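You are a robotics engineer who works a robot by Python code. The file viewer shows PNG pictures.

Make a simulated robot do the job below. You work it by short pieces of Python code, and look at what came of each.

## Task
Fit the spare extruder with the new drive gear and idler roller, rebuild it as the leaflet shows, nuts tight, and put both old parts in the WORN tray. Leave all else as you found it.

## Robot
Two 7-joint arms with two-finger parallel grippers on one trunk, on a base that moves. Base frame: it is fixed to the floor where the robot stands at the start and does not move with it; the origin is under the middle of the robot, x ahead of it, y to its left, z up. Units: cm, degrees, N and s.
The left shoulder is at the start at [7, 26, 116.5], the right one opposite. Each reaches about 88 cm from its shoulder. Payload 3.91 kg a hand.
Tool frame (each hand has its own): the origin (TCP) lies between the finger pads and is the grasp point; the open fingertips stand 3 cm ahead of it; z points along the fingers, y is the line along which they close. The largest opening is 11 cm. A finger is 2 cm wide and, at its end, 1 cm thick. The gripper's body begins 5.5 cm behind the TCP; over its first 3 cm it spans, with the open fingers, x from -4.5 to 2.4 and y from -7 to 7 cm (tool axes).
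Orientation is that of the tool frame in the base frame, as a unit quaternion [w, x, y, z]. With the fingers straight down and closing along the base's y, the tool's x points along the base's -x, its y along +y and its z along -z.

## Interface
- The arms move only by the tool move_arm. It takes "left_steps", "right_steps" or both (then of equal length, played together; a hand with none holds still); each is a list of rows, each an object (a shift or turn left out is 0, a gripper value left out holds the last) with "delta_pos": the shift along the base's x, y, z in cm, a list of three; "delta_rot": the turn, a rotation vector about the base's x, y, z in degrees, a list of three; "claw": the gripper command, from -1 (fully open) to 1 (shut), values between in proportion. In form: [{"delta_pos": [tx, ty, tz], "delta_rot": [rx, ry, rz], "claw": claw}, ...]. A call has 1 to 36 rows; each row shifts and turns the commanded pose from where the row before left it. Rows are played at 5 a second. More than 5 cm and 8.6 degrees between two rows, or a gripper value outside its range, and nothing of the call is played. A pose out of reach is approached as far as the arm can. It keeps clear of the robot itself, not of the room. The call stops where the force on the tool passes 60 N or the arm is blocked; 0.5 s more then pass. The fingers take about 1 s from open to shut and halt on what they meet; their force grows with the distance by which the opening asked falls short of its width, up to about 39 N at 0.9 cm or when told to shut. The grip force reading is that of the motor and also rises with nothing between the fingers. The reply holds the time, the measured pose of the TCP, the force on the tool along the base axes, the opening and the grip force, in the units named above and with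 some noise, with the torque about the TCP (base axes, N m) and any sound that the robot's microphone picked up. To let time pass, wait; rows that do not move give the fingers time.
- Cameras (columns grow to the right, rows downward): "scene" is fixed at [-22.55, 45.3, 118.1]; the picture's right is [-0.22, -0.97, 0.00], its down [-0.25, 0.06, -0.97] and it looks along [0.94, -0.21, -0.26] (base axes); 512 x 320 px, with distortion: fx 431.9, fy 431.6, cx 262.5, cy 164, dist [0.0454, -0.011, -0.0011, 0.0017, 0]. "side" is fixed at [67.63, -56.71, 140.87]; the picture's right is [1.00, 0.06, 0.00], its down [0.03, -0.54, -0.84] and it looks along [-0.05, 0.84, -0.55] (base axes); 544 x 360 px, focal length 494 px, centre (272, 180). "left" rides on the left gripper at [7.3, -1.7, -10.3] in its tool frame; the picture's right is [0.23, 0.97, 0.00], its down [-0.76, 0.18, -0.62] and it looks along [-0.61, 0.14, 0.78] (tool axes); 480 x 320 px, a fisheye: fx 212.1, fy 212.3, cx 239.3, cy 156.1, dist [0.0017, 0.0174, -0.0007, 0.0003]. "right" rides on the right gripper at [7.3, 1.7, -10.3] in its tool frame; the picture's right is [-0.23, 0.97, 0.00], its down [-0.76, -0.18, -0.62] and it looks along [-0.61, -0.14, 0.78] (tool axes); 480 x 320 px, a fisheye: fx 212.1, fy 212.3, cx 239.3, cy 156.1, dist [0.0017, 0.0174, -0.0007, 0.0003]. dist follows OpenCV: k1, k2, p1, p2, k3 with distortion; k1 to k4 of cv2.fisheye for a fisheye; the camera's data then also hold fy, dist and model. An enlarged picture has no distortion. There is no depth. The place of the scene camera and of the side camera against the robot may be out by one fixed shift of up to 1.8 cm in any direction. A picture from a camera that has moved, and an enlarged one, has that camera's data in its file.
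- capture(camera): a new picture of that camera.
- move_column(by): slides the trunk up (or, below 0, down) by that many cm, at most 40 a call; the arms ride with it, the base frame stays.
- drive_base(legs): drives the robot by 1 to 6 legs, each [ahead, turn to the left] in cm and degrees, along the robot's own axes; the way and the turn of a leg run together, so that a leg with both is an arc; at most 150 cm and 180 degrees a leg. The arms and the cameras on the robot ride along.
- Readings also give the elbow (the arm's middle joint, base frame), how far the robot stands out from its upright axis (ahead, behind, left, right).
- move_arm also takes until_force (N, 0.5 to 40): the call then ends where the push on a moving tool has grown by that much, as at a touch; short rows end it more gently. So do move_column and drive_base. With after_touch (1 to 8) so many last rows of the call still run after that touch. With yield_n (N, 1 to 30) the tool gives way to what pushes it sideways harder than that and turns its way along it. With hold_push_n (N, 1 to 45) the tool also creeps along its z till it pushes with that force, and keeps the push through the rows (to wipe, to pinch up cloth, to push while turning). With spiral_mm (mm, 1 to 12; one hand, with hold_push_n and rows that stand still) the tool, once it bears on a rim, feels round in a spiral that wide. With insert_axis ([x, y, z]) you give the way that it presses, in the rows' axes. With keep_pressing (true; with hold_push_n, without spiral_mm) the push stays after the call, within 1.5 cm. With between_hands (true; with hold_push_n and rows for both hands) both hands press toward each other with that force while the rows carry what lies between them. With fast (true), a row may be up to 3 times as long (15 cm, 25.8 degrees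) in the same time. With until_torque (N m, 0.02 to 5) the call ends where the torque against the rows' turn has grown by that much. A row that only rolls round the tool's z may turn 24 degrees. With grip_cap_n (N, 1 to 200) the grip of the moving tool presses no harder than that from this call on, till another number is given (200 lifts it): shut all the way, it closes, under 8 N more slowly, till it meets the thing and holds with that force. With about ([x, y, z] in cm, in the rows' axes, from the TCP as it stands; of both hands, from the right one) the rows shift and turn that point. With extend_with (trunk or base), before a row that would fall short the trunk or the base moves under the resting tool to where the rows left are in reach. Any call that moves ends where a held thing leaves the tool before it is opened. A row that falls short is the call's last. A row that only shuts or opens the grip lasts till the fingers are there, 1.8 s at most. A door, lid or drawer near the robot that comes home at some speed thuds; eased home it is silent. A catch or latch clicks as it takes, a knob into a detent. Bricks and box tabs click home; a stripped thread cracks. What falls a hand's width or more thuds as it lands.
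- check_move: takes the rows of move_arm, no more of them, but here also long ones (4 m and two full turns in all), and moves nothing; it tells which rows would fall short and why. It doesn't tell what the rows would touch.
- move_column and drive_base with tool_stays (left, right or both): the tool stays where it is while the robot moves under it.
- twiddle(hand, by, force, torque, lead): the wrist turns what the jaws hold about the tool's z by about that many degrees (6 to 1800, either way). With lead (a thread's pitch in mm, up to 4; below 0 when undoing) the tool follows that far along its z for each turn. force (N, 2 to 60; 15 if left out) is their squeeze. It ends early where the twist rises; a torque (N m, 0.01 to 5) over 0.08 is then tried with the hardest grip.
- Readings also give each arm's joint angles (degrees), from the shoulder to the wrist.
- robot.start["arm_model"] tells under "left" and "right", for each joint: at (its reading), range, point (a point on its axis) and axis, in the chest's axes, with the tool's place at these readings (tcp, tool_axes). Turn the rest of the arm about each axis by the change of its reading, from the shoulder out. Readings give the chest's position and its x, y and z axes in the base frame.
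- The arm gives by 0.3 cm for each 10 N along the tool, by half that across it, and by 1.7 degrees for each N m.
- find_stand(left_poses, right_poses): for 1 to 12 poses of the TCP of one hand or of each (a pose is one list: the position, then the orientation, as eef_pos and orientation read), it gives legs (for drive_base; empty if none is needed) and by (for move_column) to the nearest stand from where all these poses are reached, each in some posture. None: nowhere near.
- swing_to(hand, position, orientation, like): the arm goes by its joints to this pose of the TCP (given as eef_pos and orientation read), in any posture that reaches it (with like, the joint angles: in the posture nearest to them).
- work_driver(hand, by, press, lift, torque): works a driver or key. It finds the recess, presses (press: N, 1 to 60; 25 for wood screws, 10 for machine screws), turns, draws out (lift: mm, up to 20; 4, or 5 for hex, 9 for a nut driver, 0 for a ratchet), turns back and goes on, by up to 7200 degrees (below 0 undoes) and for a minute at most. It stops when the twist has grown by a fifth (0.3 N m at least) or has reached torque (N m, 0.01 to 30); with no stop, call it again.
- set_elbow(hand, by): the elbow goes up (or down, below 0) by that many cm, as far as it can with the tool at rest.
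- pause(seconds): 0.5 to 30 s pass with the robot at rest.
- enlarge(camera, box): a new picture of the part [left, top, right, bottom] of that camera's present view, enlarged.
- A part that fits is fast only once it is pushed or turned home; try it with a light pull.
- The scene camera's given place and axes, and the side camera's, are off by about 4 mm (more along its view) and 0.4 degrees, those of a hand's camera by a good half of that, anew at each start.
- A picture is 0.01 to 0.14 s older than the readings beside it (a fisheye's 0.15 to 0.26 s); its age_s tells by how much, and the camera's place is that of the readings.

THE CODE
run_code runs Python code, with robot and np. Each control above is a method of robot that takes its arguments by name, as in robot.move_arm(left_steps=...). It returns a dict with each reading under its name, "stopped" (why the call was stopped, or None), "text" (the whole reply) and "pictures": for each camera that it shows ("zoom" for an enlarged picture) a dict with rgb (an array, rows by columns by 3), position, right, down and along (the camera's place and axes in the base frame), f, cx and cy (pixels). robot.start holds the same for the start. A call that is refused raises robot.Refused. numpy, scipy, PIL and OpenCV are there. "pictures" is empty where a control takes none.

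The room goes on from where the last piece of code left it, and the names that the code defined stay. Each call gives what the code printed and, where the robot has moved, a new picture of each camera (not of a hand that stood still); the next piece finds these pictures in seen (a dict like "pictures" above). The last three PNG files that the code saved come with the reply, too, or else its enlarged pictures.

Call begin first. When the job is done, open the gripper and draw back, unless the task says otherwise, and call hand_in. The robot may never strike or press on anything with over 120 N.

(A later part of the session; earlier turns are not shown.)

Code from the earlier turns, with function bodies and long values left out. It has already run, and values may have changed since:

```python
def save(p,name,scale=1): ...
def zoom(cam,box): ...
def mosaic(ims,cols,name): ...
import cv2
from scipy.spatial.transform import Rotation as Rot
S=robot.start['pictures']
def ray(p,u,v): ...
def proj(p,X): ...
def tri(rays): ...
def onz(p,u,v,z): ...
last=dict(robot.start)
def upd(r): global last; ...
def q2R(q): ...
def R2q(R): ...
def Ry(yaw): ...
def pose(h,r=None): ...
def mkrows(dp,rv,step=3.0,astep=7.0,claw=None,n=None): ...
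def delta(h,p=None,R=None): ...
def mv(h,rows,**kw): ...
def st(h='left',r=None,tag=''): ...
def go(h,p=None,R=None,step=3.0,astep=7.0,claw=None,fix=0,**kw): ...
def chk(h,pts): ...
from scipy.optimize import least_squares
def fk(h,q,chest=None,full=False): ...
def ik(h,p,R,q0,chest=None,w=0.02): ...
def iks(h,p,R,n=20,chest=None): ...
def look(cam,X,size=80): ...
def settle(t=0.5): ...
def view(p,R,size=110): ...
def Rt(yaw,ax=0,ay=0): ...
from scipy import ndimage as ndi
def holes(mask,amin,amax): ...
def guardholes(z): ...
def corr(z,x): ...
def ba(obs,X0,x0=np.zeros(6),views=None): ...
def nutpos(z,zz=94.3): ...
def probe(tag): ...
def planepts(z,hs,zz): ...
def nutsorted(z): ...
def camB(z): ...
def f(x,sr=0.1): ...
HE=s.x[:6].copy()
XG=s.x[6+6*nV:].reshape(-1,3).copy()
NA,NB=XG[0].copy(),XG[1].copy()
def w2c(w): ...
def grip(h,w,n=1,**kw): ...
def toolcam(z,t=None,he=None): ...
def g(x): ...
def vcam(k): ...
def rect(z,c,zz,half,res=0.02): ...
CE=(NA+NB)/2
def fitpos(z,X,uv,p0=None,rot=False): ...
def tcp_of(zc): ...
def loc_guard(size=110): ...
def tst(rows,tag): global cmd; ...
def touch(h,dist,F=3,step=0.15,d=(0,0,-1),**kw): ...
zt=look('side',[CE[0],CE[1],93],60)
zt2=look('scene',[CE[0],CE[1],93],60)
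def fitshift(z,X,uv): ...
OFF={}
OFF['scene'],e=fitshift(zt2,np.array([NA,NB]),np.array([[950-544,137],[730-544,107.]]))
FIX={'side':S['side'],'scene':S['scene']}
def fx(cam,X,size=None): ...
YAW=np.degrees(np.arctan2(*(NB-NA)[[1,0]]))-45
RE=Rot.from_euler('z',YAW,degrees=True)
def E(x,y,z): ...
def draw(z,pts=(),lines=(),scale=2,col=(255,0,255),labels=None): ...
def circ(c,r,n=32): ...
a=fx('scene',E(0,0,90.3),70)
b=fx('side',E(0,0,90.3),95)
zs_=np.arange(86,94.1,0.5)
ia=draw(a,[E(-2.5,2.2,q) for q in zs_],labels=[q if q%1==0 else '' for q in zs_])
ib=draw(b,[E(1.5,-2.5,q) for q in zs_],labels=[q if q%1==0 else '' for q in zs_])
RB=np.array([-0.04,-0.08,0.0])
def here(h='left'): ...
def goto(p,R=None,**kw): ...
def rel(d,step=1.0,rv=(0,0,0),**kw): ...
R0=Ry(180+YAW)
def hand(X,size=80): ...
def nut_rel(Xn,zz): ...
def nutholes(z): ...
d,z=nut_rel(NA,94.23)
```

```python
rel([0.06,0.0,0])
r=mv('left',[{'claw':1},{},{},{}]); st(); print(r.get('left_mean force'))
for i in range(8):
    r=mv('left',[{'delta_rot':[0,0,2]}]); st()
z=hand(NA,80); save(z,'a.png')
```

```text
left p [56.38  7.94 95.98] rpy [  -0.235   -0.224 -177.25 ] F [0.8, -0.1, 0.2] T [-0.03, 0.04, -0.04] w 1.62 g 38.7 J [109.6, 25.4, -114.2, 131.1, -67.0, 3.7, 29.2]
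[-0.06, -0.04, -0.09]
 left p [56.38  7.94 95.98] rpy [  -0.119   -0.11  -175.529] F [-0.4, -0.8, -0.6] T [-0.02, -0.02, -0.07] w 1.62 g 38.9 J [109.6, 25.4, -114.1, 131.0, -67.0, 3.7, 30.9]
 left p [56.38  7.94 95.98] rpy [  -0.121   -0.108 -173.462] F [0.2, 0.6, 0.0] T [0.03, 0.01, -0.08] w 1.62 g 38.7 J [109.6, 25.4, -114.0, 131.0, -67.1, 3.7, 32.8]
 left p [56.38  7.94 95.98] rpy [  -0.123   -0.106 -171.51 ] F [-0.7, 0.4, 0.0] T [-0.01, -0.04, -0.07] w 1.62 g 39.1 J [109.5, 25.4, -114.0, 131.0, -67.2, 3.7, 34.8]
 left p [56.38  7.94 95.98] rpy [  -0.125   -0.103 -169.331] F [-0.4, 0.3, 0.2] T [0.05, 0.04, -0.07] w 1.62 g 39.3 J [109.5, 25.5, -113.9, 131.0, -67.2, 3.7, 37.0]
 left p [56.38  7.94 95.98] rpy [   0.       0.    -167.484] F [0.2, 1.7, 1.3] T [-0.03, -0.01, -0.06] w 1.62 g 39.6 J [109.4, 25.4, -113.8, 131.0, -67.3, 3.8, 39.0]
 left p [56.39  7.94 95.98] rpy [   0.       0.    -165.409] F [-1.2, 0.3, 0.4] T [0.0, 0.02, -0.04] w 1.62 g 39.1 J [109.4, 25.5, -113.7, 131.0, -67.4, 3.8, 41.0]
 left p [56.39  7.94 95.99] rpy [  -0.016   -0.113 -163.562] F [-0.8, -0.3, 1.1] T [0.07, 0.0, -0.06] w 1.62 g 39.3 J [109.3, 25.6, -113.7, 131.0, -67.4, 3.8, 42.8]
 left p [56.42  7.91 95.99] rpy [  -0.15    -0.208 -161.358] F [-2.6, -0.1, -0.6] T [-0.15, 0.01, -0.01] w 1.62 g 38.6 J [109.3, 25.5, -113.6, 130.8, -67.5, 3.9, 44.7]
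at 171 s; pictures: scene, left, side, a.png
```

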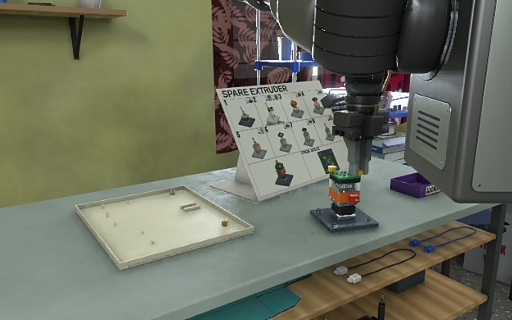

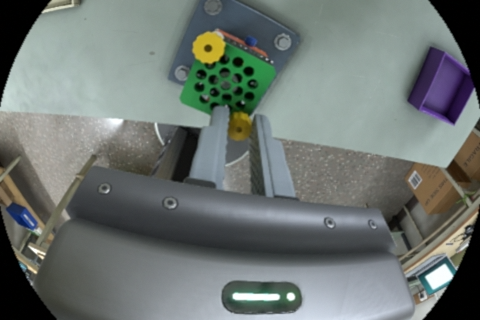

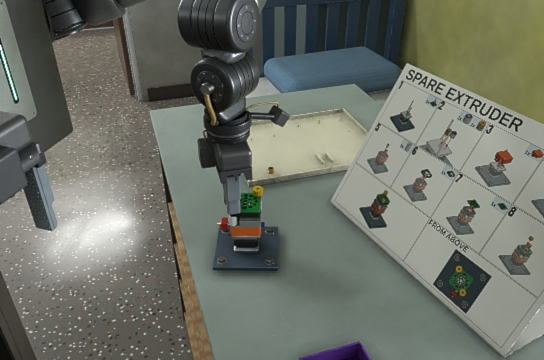

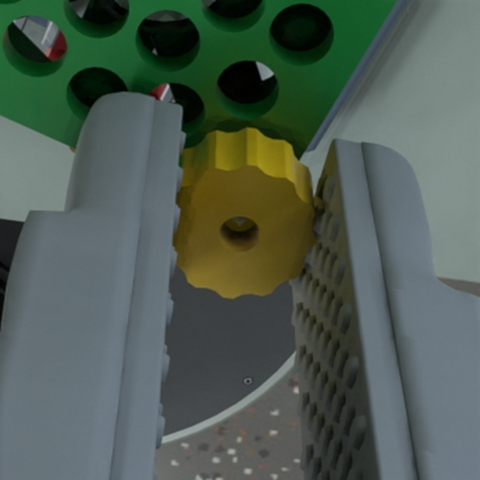

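```python
r=upd(robot.twiddle(hand='left',by=-720,force=15,lead=-0.7)); print(r['text'][:600]); st()
print([k for k in r.keys()])
a=fx('scene',NA,50); z=hand(NA,80); print(nutholes(z))
mosaic([z['rgb'],draw(a,[NA,NA+[0,0,.1],NA+[0,0,.2],NA+[0,0,.3]],scale=1)],2,'a.png')
```

```text
time_s: 225.7
left_eef_pos: [56.33, 7.86, 96.05]
left_orientation: [0.0, 0.987, 0.159, -0.004]
left_ft_force: [0.2, 1.0, -0.5]
left_mean force: [-0.02, 0.12, -0.14]
left_wrist_torque: [-0.04, 0.03, -0.01]
left_width: 2.69
left_gripper_force: 0.1
left_joint angles: [99.1, 28.6, -96.1, 131.1, -83.2, 5.1, 44.4]
left_elbow: [62.69, 30.45, 125.14]
right_eef_pos: [40.04, -24.0, 111.9]
right_orientation: [-0.001, 0.123, 0.992, 0.0]
right_ft_force: [-0.4, -0.1, 0.5]
right_mean force: [-0.12, -0.22, 0.1]
right_wrist_torque: [-0.01, -0.01, 0.01]
right_width: 10.98
right_gripper_force: 0.0
right_joint an
 left p [56.33  7.86 96.05] rpy [  -0.073   -0.453 -161.697] F [0.2, 1.0, -0.5] T [-0.04, 0.03, -0.01] w 2.69 g 0.1 J [99.1, 28.6, -96.1, 131.1, -83.2, 5.1, 44.4]
['stopped', 'text', 'time_s', 'left_eef_pos', 'left_orientation', 'left_ft_force', 'left_mean force', 'left_wrist_torque', 'left_width', 'left_gripper_force', 'left_joint angles', 'left_elbow', 'right_eef_pos', 'right_orientation', 'right_ft_force', 'right_mean force', 'right_wrist_torque', 'right_width', 'right_gripper_force', 'right_joint angles', 'right_elbow', 'trunk travel left (down, up)', 'robot x, y, heading', 'stands out', 'chest position', 'chest axes', 'fingers rolled', 'strokes', 'pictures']
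[(np.float64(246.13268292682926), np.float64(245.44975609756096), np.int64(1025))]
at 226 s; pictures: scene, left, side, a.png
```

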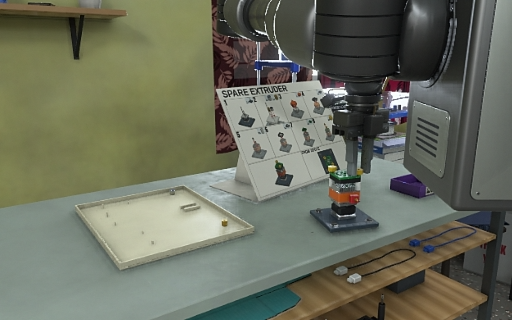

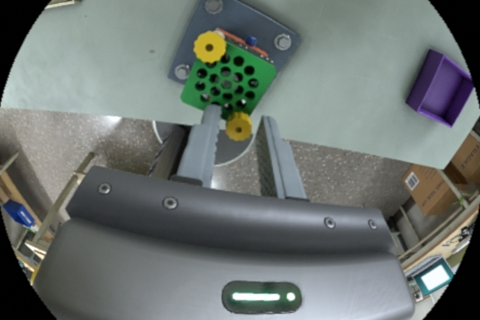

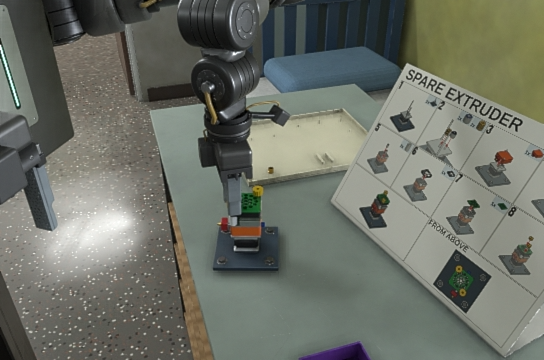

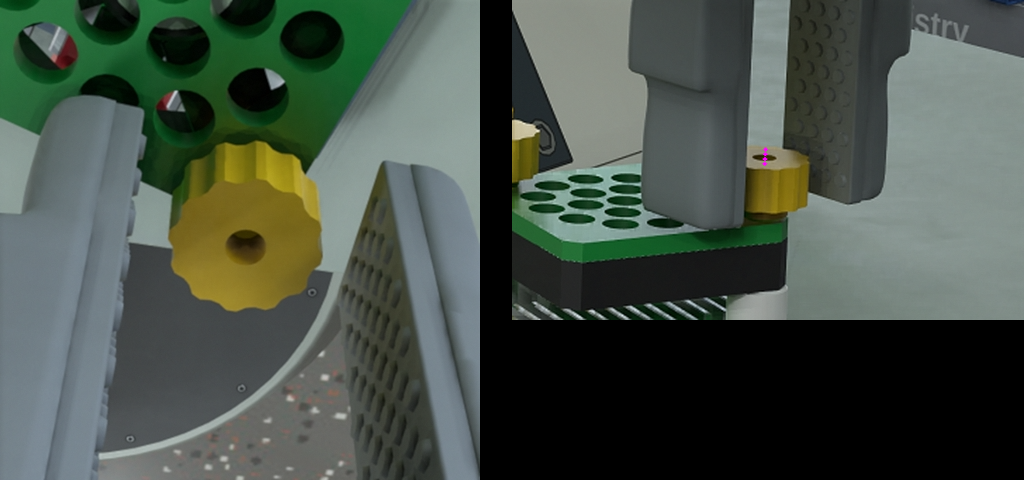

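```python
print(r['fingers rolled'],r['strokes'],r['stopped']); print(r['text'][-300:])
r=upd(robot.set_elbow(hand='left',by=8)); st(); print(last['left_elbow'])
tot=736
def tw(by,**kw):
    r=upd(robot.twiddle(hand='left',by=by,**kw)); print('rolled',r['fingers rolled'],'strokes',r['strokes'],'stopped',r['stopped'],'|',r['text'].split('chest axes')[1].split('\n',1)[-1].replace('\n',' / ')); st(); return r
r=tw(-1080,force=15,lead=-0.7)
a=fx('scene',NA,50); z=hand(NA,80)
mosaic([z['rgb'],draw(a,[NA+[0,0,.1*i] for i in range(8)],scale=1)],2,'a.png')
```

```text
-720.0 6 None
30.59, -44.73, 149.23]
trunk travel left (down, up): [-71.1, 22.9]
robot x, y, heading: [13.1, 0.03, -13.6]
stands out: [48.0, 28.4, 47.9, 47.1]
chest position: [13.06, 0.04, 120.05]
chest axes: [[0.9714, -0.2375, -0.0001], [0.2375, 0.9714, 0.0], [0.0001, 0.0, 1.0]]
fingers rolled: -720.0
strokes: 6
 left p [56.23  7.83 96.11] rpy [   0.077   -0.245 -161.697] F [-0.4, 0.3, -0.7] T [-0.04, 0.04, 0.01] w 2.69 g 0.1 J [114.2, 24.3, -118.8, 131.2, -61.9, 5.3, 44.6]
[61.42, 28.34, 133.18]
rolled -820.0 strokes 6 stopped it has come off its thread and is still held | fingers rolled: -820.0 / strokes: 6 / stopped: it has come off its thread and is still held
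 left p [56.38  7.94 96.77] rpy [ -0.138  -0.216 -61.75 ] F [-0.7, 0.1, -1.5] T [0.0, -0.01, 0.0] w 1.68 g 12.0 J [104.2, 28.5, -100.3, 131.8, -78.8, 6.8, 144.9]
at 281 s; pictures: scene, left, side, a.png
```

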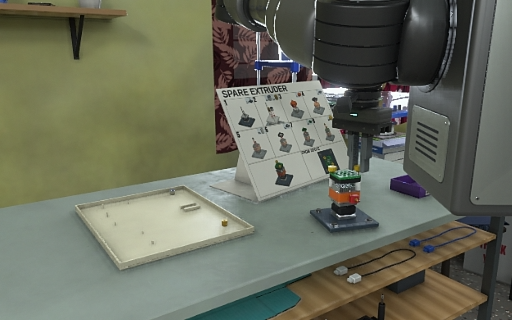

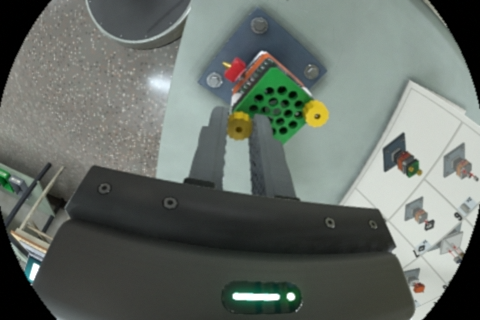

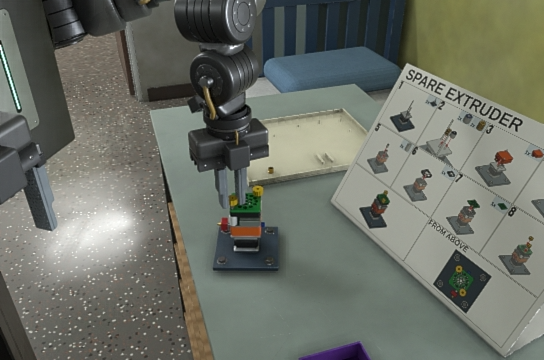

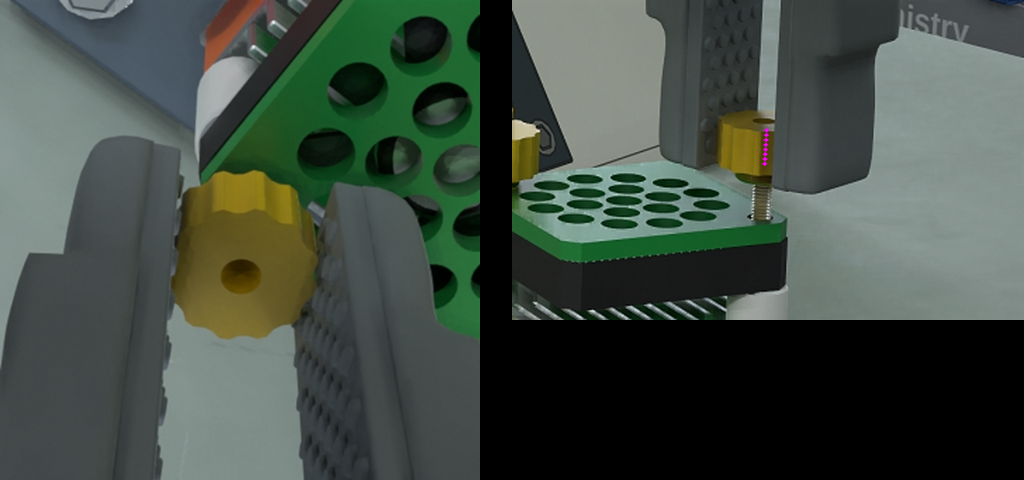

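```python
rel([0,0,1.5],0.5); rel([0,0,2.5]); st()
a=fx('scene',E(-2,-2,93.5),40); b=fx('side',E(-2,-2,93.5),40)
mosaic([draw(a,[E(-2,-2,93.5+.1*i) for i in range(6)],scale=1),draw(b,[E(-2,-2,93.5+.1*i) for i in range(6)],scale=1),a['rgb'],b['rgb']],2,'a.png')
goto([58,10,101],R0)
for p in [(64,42),(58,44),(68,48),(70,40),(64,50),(74,50)]:
    print(p,end=' '); chk('left',[([p[0],p[1],101],R0),([p[0],p[1],85],R0)])
goto([62,44,101],R0); settle(); st()
z=corr(robot.capture(camera='left')['pictures']['left'],HE)
z=hand([66,48,82.5],300); save(z,'b.png',2)
```

```text
left p [ 56.31   7.9  100.52] rpy [ -0.295  -0.176 -61.75 ] F [-0.6, 0.6, -0.4] T [-0.01, 0.01, -0.02] w 1.66 g 39.2 J [114.4, 27.6, -107.6, 132.4, -70.9, 11.8, 145.5]
(64, 42) every row is in reach
(58, 44) left hand would fall short: row 1, 2 (row 1: joint 3, 5 at its end (1 is at the shoulder); short by 5.2 cm and 0.0 degrees; another posture of the arm reaches the last pose; with extend_with the robot looks for a place from which the rows are in reach)
(68, 48) every row is in reach
(70, 40) every row is in reach
(64, 50) left hand would fall short: row 1, 2 (row 1: joint 3, 5 at its end (1 is at the shoulder); short by 6.8 cm and 0.0 degrees; another posture of the arm reaches the last pose; with extend_with the robot looks for a place from which the rows are in reach)
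(74, 50) every row is in reach
 left p [ 61.5   41.73 101.01] rpy [  -0.226    0.12  -177.251] F [0.2, -0.9, -0.3] T [0.0, 0.0, -0.01] w 1.66 g 38.7 J [147.8, 73.6, -146.1, 117.9, -84.2, 12.2, -35.8]
at 290 s; pictures: scene, left, side, a.png, b.png
```

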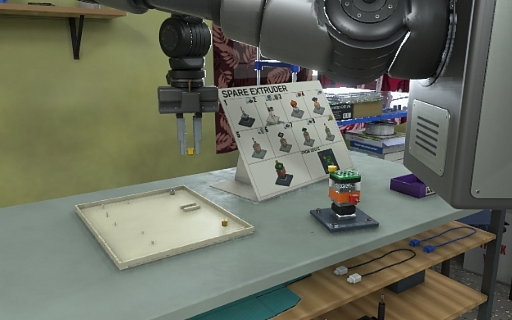

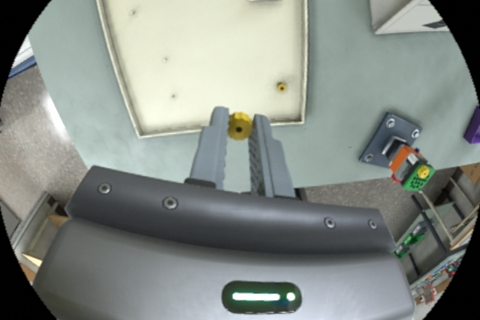

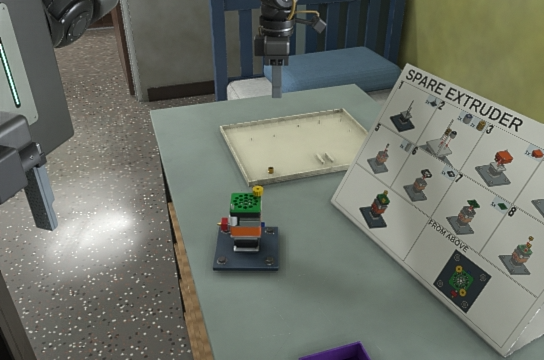

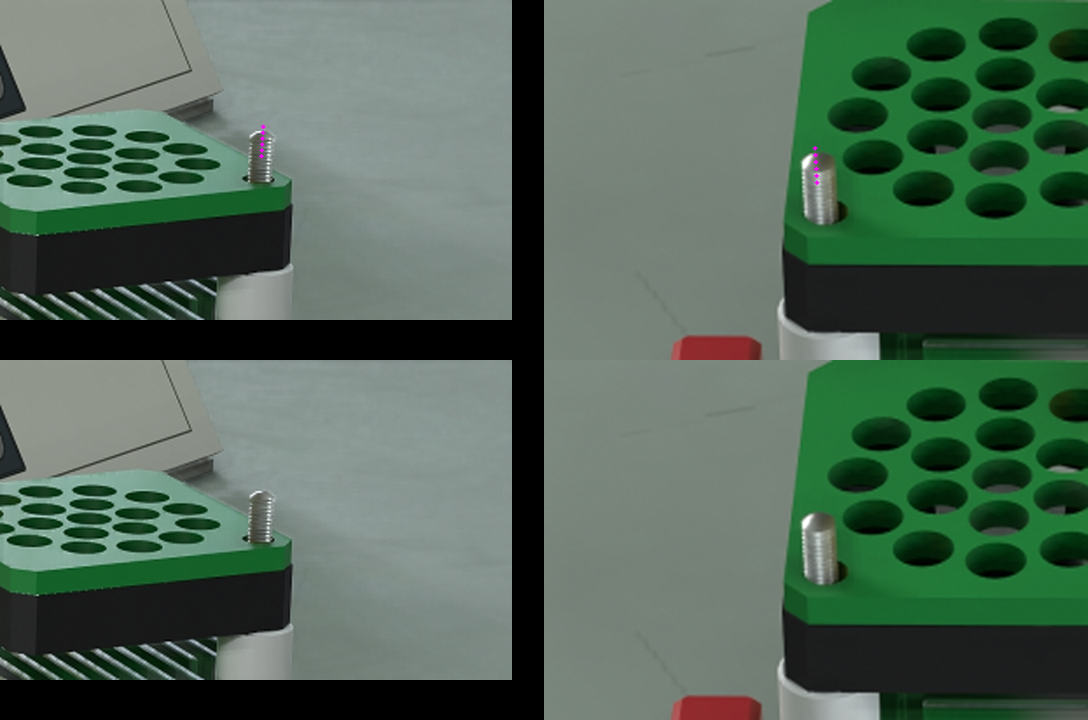

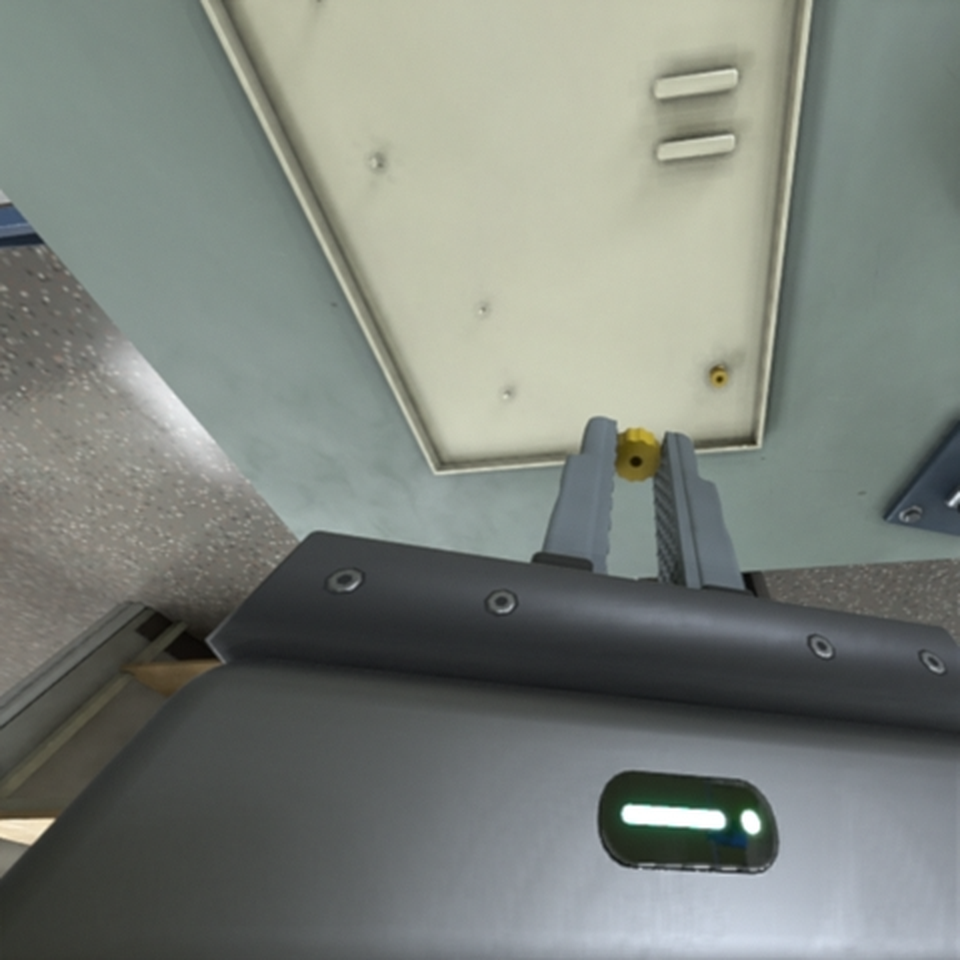

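```python
zc=z
print('rails',[onz(zc,u/2,v/2,83.3) for u,v in [(657,88),(737,78),(659,151),(734,142)]],'gear',onz(zc,720/2,379/2,83.8))
goto([65.5,39.5,96],R0); st(); goto([65.5,39.5,90],R0); st()
goto([65.5,39.5,86.6],R0,step=1.5); settle(); st()
r=touch('left',1.8,2,0.06); print(r['stopped']); settle(); st()
PARK={}
a=fx('scene',[65.5,39.5,83.5],50); z=hand([65.5,39.5,83.5],90)
mosaic([z['rgb'],a['rgb']],2,'a.png')
```

```text
rails [array([72.999, 44.096, 83.3  ]), array([74.384, 40.457, 83.3  ]), array([70.844, 43.292, 83.3  ]), array([72.25 , 39.632, 83.3  ])] gear [60.635 35.46  83.8  ]
 left p [65.67 39.45 95.89] rpy [   0.115   -0.003 -177.136] F [0.3, 0.8, 0.0] T [-0.03, -0.01, 0.04] w 1.66 g 38.5 J [128.8, 68.2, -139.1, 110.6, -73.6, 8.3, -35.7]
 left p [65.43 39.34 90.16] rpy [   0.       0.    -177.136] F [0.1, -0.3, -0.4] T [0.05, 0.03, 0.04] w 1.66 g 39.1 J [115.0, 69.5, -132.5, 108.9, -69.3, 2.0, -36.7]
 left p [65.43 39.46 86.38] rpy [  -0.003   -0.115 -177.136] F [0.2, 0.2, -0.4] T [0.02, -0.01, -0.04] w 1.66 g 39.1 J [103.7, 69.7, -125.9, 106.2, -66.5, -1.7, -38.8]
stopped in row 17 (left hand): the force on the tool changed by as much as was asked; the commanded pose now lies on the row's line, as far along as the tool got
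 left p [65.45 39.34 85.51] rpy [   0.115   -0.003 -177.136] F [-1.3, 0.3, 0.7] T [-0.03, -0.03, 0.01] w 1.66 g 38.5 J [99.1, 70.2, -120.8, 105.4, -67.6, -2.8, -39.6]
at 299 s; pictures: scene, left, side, a.png
```

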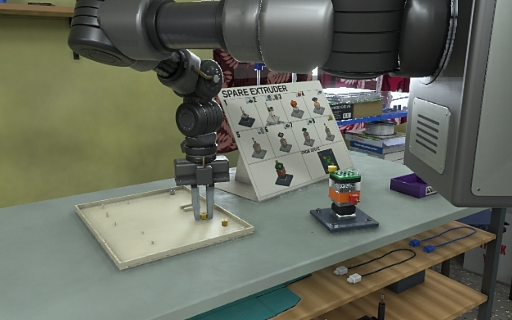

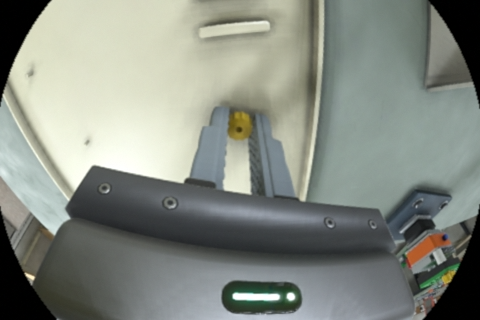

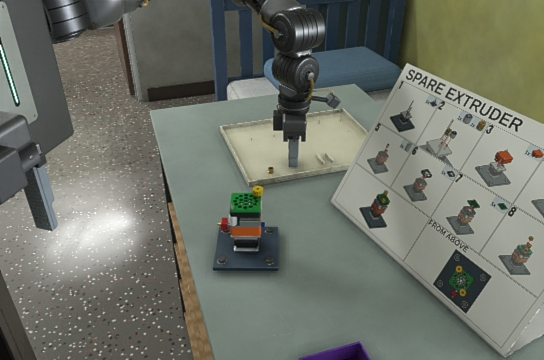

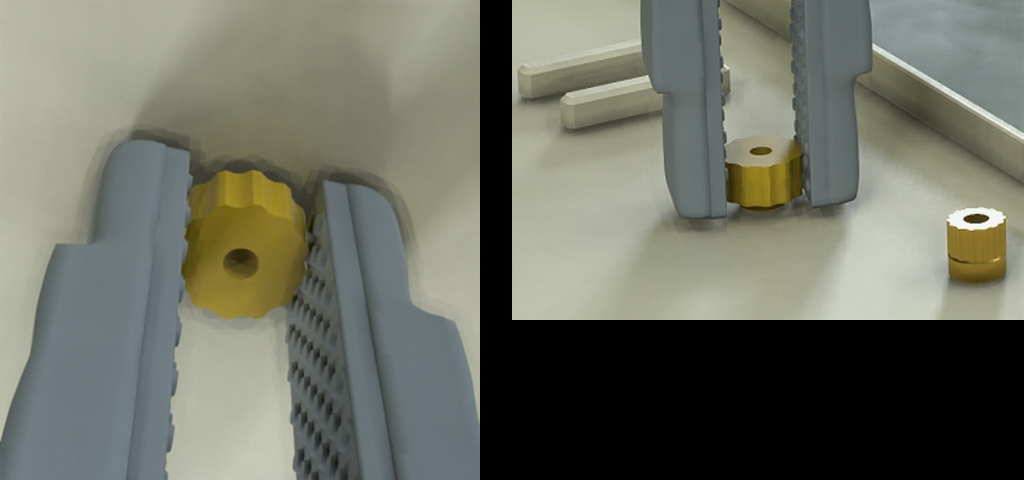

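```python
def release(w0,w1,n=4):
    return mv('left',[{'claw':w2c(w)} for w in np.linspace(w0,w1,n)]+[{}])
PARK['nutA']=here().copy()
release(1.7,3.2); st()
rel([0,0,2],0.7); settle(); z=hand(PARK['nutA']-[0,0,2],90); a=fx('scene',PARK['nutA']-[0,0,2],50)
mosaic([z['rgb'],a['rgb']],2,'a.png')
goto([65.5,36,97],R0); goto([NB[0],NB[1]+6,100],R0); goto([NB[0],NB[1],100],R0); goto([NB[0],NB[1],97.6],R0,step=1); settle(); st()
d,z=nut_rel(NB,94.23); print(d)
rel([d[0],d[1],96.05-here()[2]],0.4); settle(); st()
d,z=nut_rel(NB,94.23); print(d)
mosaic([z['rgb'],fx('scene',NB)['rgb']],2,'b.png')
```

```text
left p [65.34 39.35 85.62] rpy [   0.115   -0.003 -177.136] F [0.2, 0.9, 0.0] T [-0.01, -0.02, 0.01] w 3.25 g 0.0 J [99.1, 70.4, -120.7, 105.7, -67.7, -2.9, -39.5]
 left p [60.08 12.1  97.62] rpy [   0.224   -0.234 -177.365] F [-0.8, 0.2, -1.0] T [-0.02, -0.03, 0.02] w 3.25 g 0.0 J [113.5, 33.7, -116.5, 127.5, -67.8, 7.9, 17.2]
[ 0.03   0.033 -3.4  ]
 left p [60.13 12.18 96.21] rpy [   0.224   -0.234 -177.365] F [-0.4, 0.3, 0.7] T [0.03, 0.03, 0.0] w 3.25 g 0.1 J [111.5, 33.5, -117.0, 127.1, -67.3, 5.6, 16.8]
[ 0.081  0.032 -1.813]
at 309 s; pictures: scene, left, side, a.png, b.png
```

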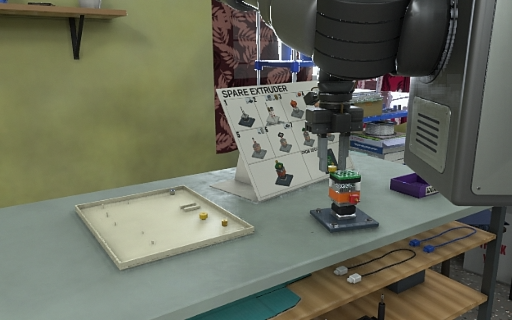

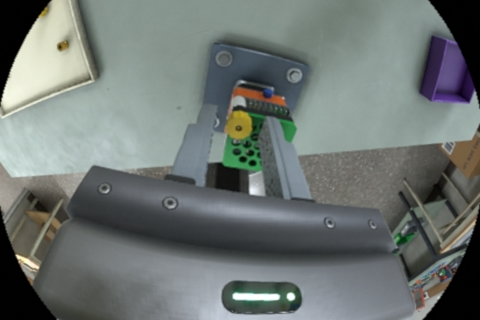

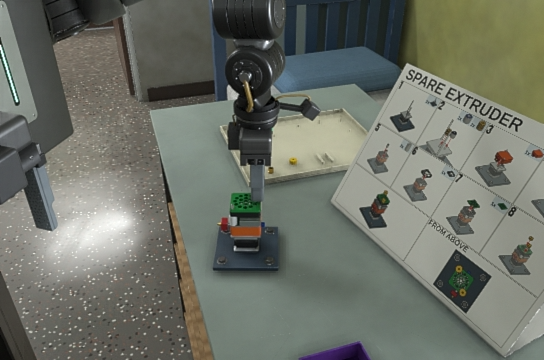

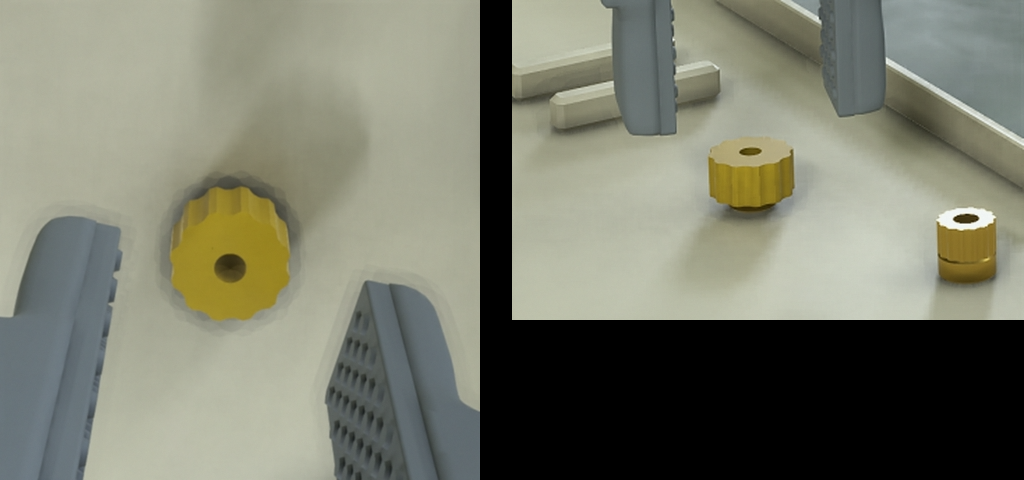

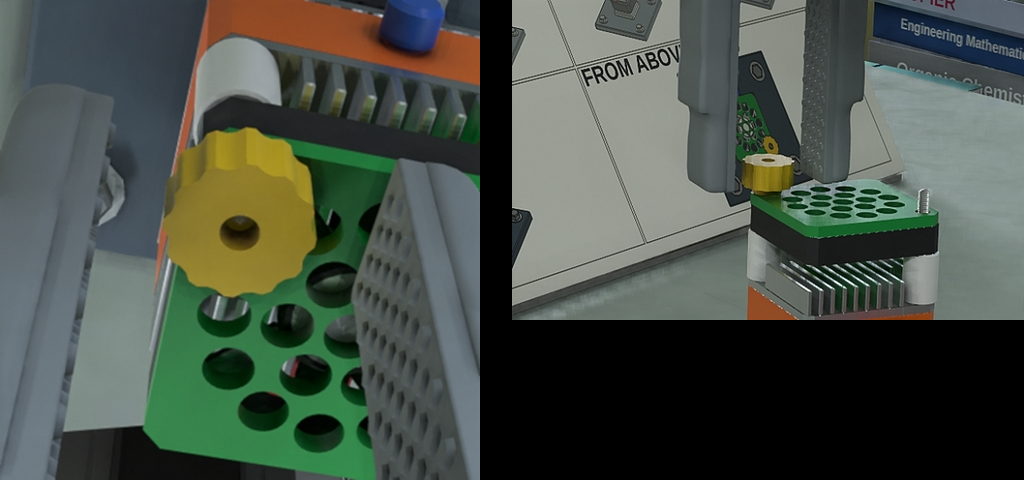

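```python
rel([0.05,0.02,0])
r=mv('left',[{'claw':1},{},{},{}]); st()
for i in range(4):
    r=mv('left',[{'delta_rot':[0,0,4]}]); st()
r=tw(-1800,force=15,lead=-0.7)
a=fx('scene',NB,50); z=hand(NB,80)
mosaic([z['rgb'],a['rgb']],2,'a.png')
```

```text
left p [60.13 12.18 96.21] rpy [   0.003    0.115 -177.365] F [-1.1, -0.3, -0.4] T [0.01, 0.11, 0.05] w 1.62 g 39.1 J [111.5, 33.2, -117.1, 127.2, -67.6, 5.4, 17.2]
 left p [60.13 12.18 96.21] rpy [   0.007    0.114 -173.119] F [-0.7, -0.3, 0.5] T [-0.02, -0.02, -0.11] w 1.62 g 38.9 J [111.3, 33.3, -116.8, 127.1, -67.8, 5.4, 21.3]
 left p [60.13 12.18 96.21] rpy [  -0.103    0.125 -169.331] F [0.4, -1.1, 0.7] T [0.02, -0.05, -0.07] w 1.62 g 38.9 J [111.2, 33.3, -116.6, 127.1, -68.0, 5.4, 25.2]
 left p [60.13 12.18 96.21] rpy [   0.128    0.099 -165.522] F [-3.6, 0.3, 0.0] T [-0.03, -0.01, -0.07] w 1.62 g 38.9 J [111.1, 33.4, -116.5, 127.0, -68.1, 5.5, 28.8]
 left p [60.14 12.19 96.21] rpy [   0.095   -0.132 -161.471] F [-3.7, -0.7, 0.0] T [0.0, -0.01, -0.07] w 1.62 g 38.8 J [111.0, 33.5, -116.2, 127.0, -68.3, 5.5, 32.8]
rolled -1020.0 strokes 7 stopped None | fingers rolled: -1020.0 / strokes: 7
 left p [60.03 12.16 96.36] rpy [  0.376   0.631 -41.11 ] F [0.6, -0.4, -0.1] T [0.03, -0.02, 0.02] w 2.77 g 0.0 J [99.6, 35.8, -98.4, 126.3, -83.8, 5.0, 152.9]
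at 382 s; pictures: scene, left, side, a.png
```

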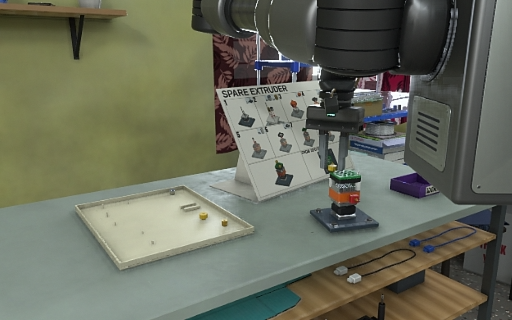

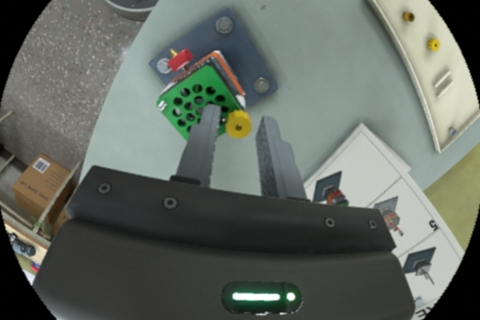

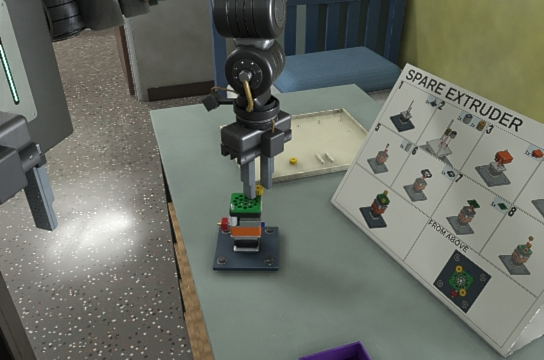

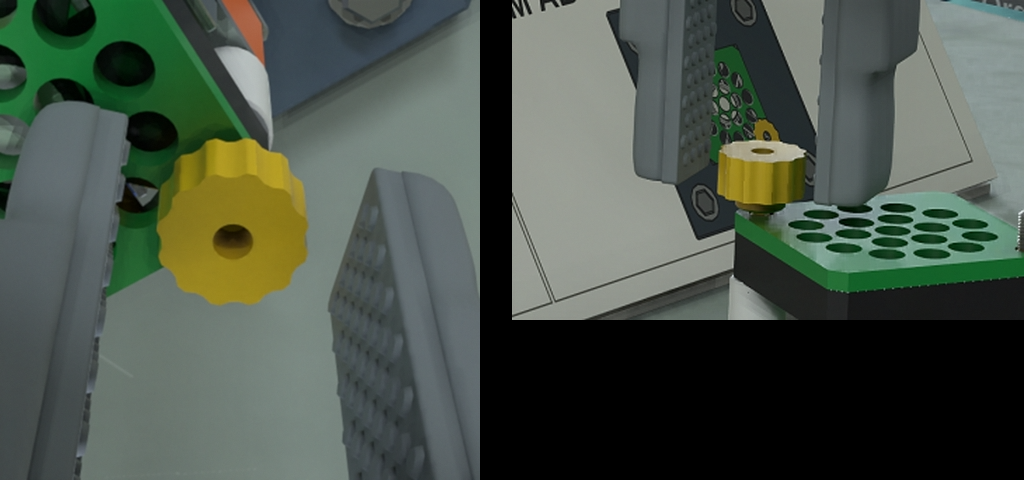

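```python
r=upd(robot.set_elbow(hand='left',by=8))
goto([NB[0]+0.03,NB[1],96.25],R0); settle(); st()
d,z=nut_rel(NB,94.43); print(d)
if np.linalg.norm(d[:2]-[0.03,0])>0.07: rel([d[0]-0.03,d[1],0]); settle(); print(nut_rel(NB,94.43)[0])
r=tw(-900,force=15,lead=-0.7)
a=fx('scene',NB,50); z=hand(NB,80)
mosaic([z['rgb'],a['rgb']],2,'a.png')
```

```text
left p [60.26 12.12 96.17] rpy [   0.003    0.115 -176.792] F [0.9, 0.7, -0.3] T [0.0, 0.02, -0.04] w 2.77 g 0.1 J [117.0, 30.5, -125.7, 126.9, -59.7, 6.4, 17.7]
[-0.181  0.092 -1.792]
[-0.044 -0.081 -1.962]
rolled -490.0 strokes 4 stopped it has come off its thread and is still held | fingers rolled: -490.0 / strokes: 4 / stopped: it has come off its thread and is still held
 left p [60.16 12.14 96.91] rpy [  0.242  -0.269 -47.135] F [-0.2, 0.0, 1.2] T [0.02, -0.02, 0.01] w 1.69 g 12.7 J [103.6, 36.0, -102.7, 127.3, -79.8, 5.5, 147.2]
at 421 s; pictures: scene, left, side, a.png
```

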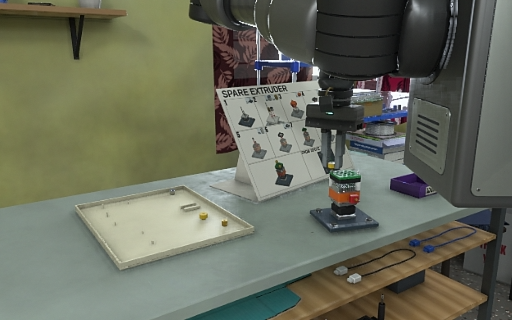

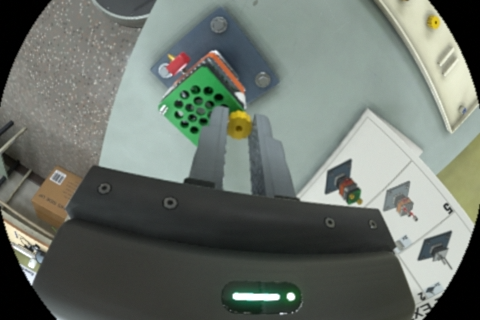

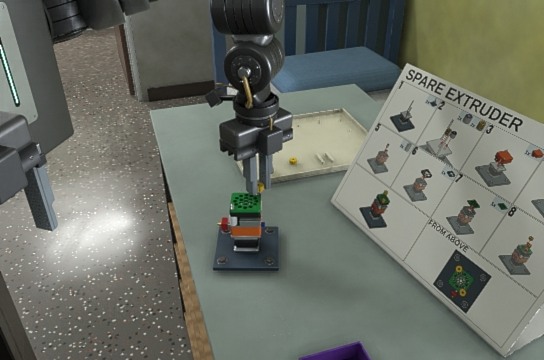

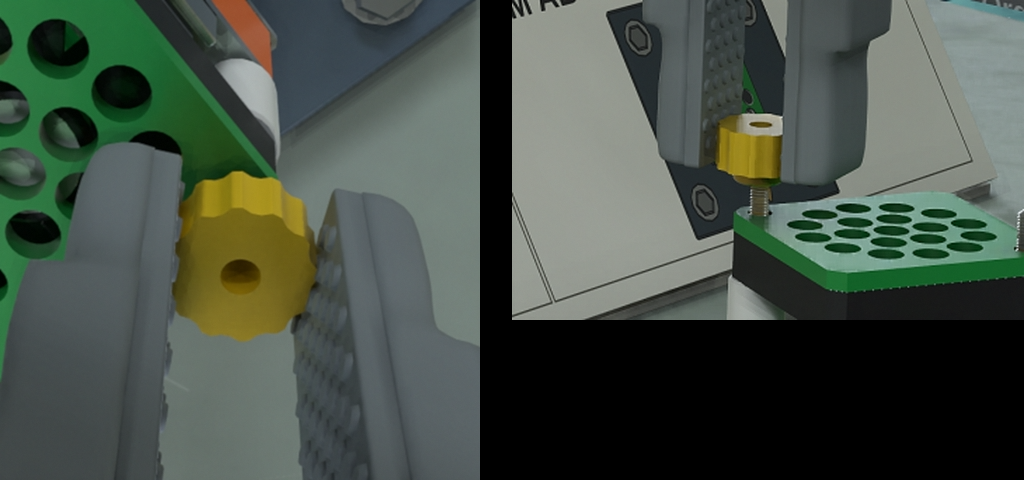

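```python
rel([0,0,1.5],0.5); rel([0,0,2.5]); goto([61,16,100.5],R0)
goto([68.5,39.3,95],R0); goto([68.5,39.3,89],R0); goto([68.5,39.3,86.4],R0,step=1.5); settle(); st()
r=touch('left',1.6,2,0.06); print(r['stopped']); settle(); st()
if r['stopped'] and here()[2]<85.8:
    PARK['nutB']=here().copy(); release(1.7,3.2)
    rel([0,0,2],0.7); settle(); a=fx('scene',PARK['nutB']-[0,0,2],60)
    goto([67,36,97],R0); goto([CE[0],CE[1]+6,100.5],R0); grip('left',7); goto([CE[0],CE[1],99.5],R0); settle(); st()
    z=hand(E(0,0,93),110); VG=z
    mosaic([z['rgb'],a['rgb'],rect(z,CE,93,3.4,.014)],2,'a.png')
```

```text
left p [68.51 39.3  86.29] rpy [   0.227   -0.12  -177.48 ] F [0.5, -0.3, -0.3] T [-0.03, 0.0, 0.01] w 1.63 g 39.2 J [102.6, 66.1, -124.8, 99.1, -66.1, 1.6, -42.1]
stopped in row 13 (left hand): the force on the tool changed by as much as was asked; the commanded pose now lies on the row's line, as far along as the tool got
 left p [68.49 39.33 85.68] rpy [   0.227   -0.12  -177.48 ] F [-0.1, 0.2, 0.1] T [0.03, -0.01, 0.02] w 1.63 g 39.4 J [101.6, 66.0, -124.9, 98.8, -65.2, 1.2, -42.2]
 left p [58.05 10.05 99.51] rpy [   0.005    0.229 -177.479] F [-0.8, 0.0, 0.9] T [0.03, 0.0, 0.03] w 7.05 g 0.1 J [116.4, 30.0, -114.6, 130.9, -67.3, 10.0, 24.3]
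at 446 s; pictures: scene, left, side, a.png
```

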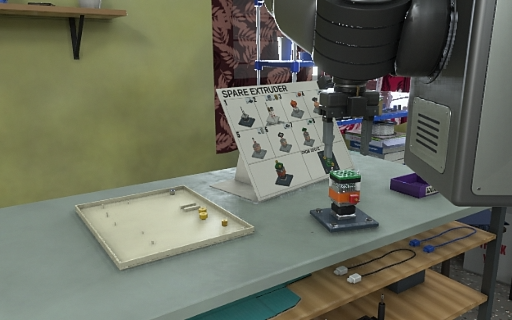

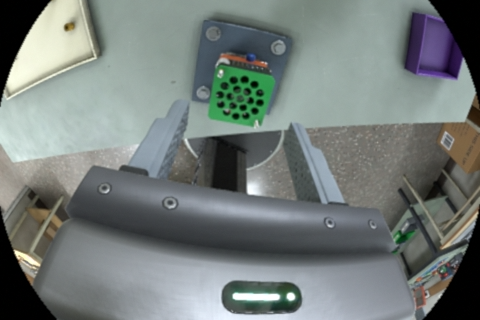

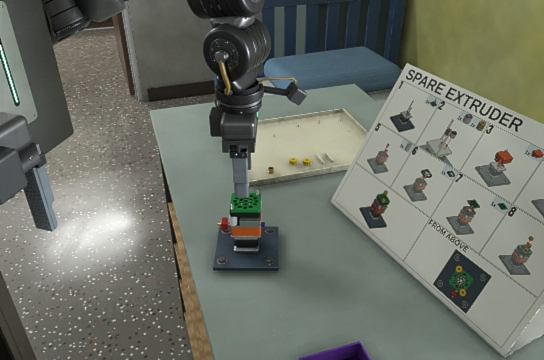

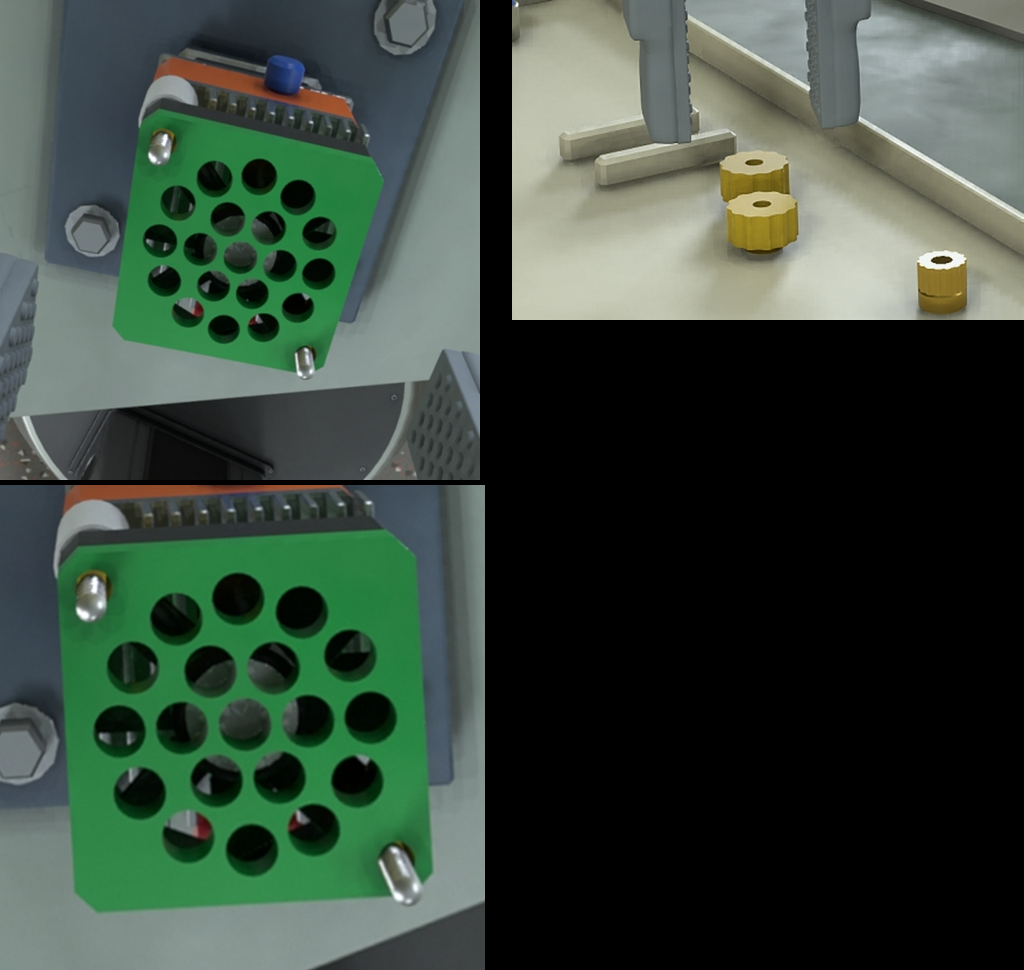

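```python
def loc_guard(size=120):
    z=look('left',E(0,0,93),size); zc=corr(z,HE)
    im=z['rgb'].astype(float); R_,G_,B_=im[...,0],im[...,1],im[...,2]
    ex=G_-(R_+B_)/2; g=(ex>30)&(G_>R_*1.3); top=np.median(ex[g])
    gh=holes((ex>0.6*top)&(G_>R_*1.3),300,2500)
    G=planepts(zc,gh,93.0); M=XG[2:]
    for it in range(3):
        D=np.linalg.norm(G[:,None]-M[None],axis=2); j=D.argmin(1); ok=D.min(1)<0.35
        G=G+np.median(M[j[ok]]-G[ok],0)
    D=np.linalg.norm(G[:,None]-M[None],axis=2); j=D.argmin(1); ok=D.min(1)<0.1
    zc,e=fitpos(z,M[j[ok]],np.array(gh)[ok,:2]); p,R=tcp_of(zc)
    return p,R,e,ok.sum(),zc
grip('left',6.0)
goto([CE[0],CE[1],96.6],R0,step=1); settle()
p,R,e,n,z=loc_guard(); print(p,(R*R0.inv()).as_rotvec(degrees=True),e,n)
rel(np.array([CE[0],CE[1],95.45])-p,0.3,rv=(R0*R.inv()).as_rotvec(degrees=True)); settle()
p,R,e,n,z=loc_guard(); print(p,(R*R0.inv()).as_rotvec(degrees=True),e,n); st()
mosaic([z['rgb'],fx('scene',E(0,0,92.8),60)['rgb'],fx('side',E(0,0,92.8),60)['rgb']],2,'a.png')
```

```text
[58.229 10.015 96.714] [0.152 0.186 0.198] 0.34989577803051836 15
[58.35  10.026 95.49 ] [-0.014  0.324  0.131] 0.43895864130496 15
 left p [58.48  9.92 95.56] rpy [  -0.117   -0.112 -177.021] F [-0.3, 0.3, 0.2] T [0.01, -0.01, 0.02] w 6.01 g 0.1 J [110.5, 29.1, -116.5, 128.6, -66.5, 4.4, 22.9]
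at 450 s; pictures: scene, left, side, a.png
```

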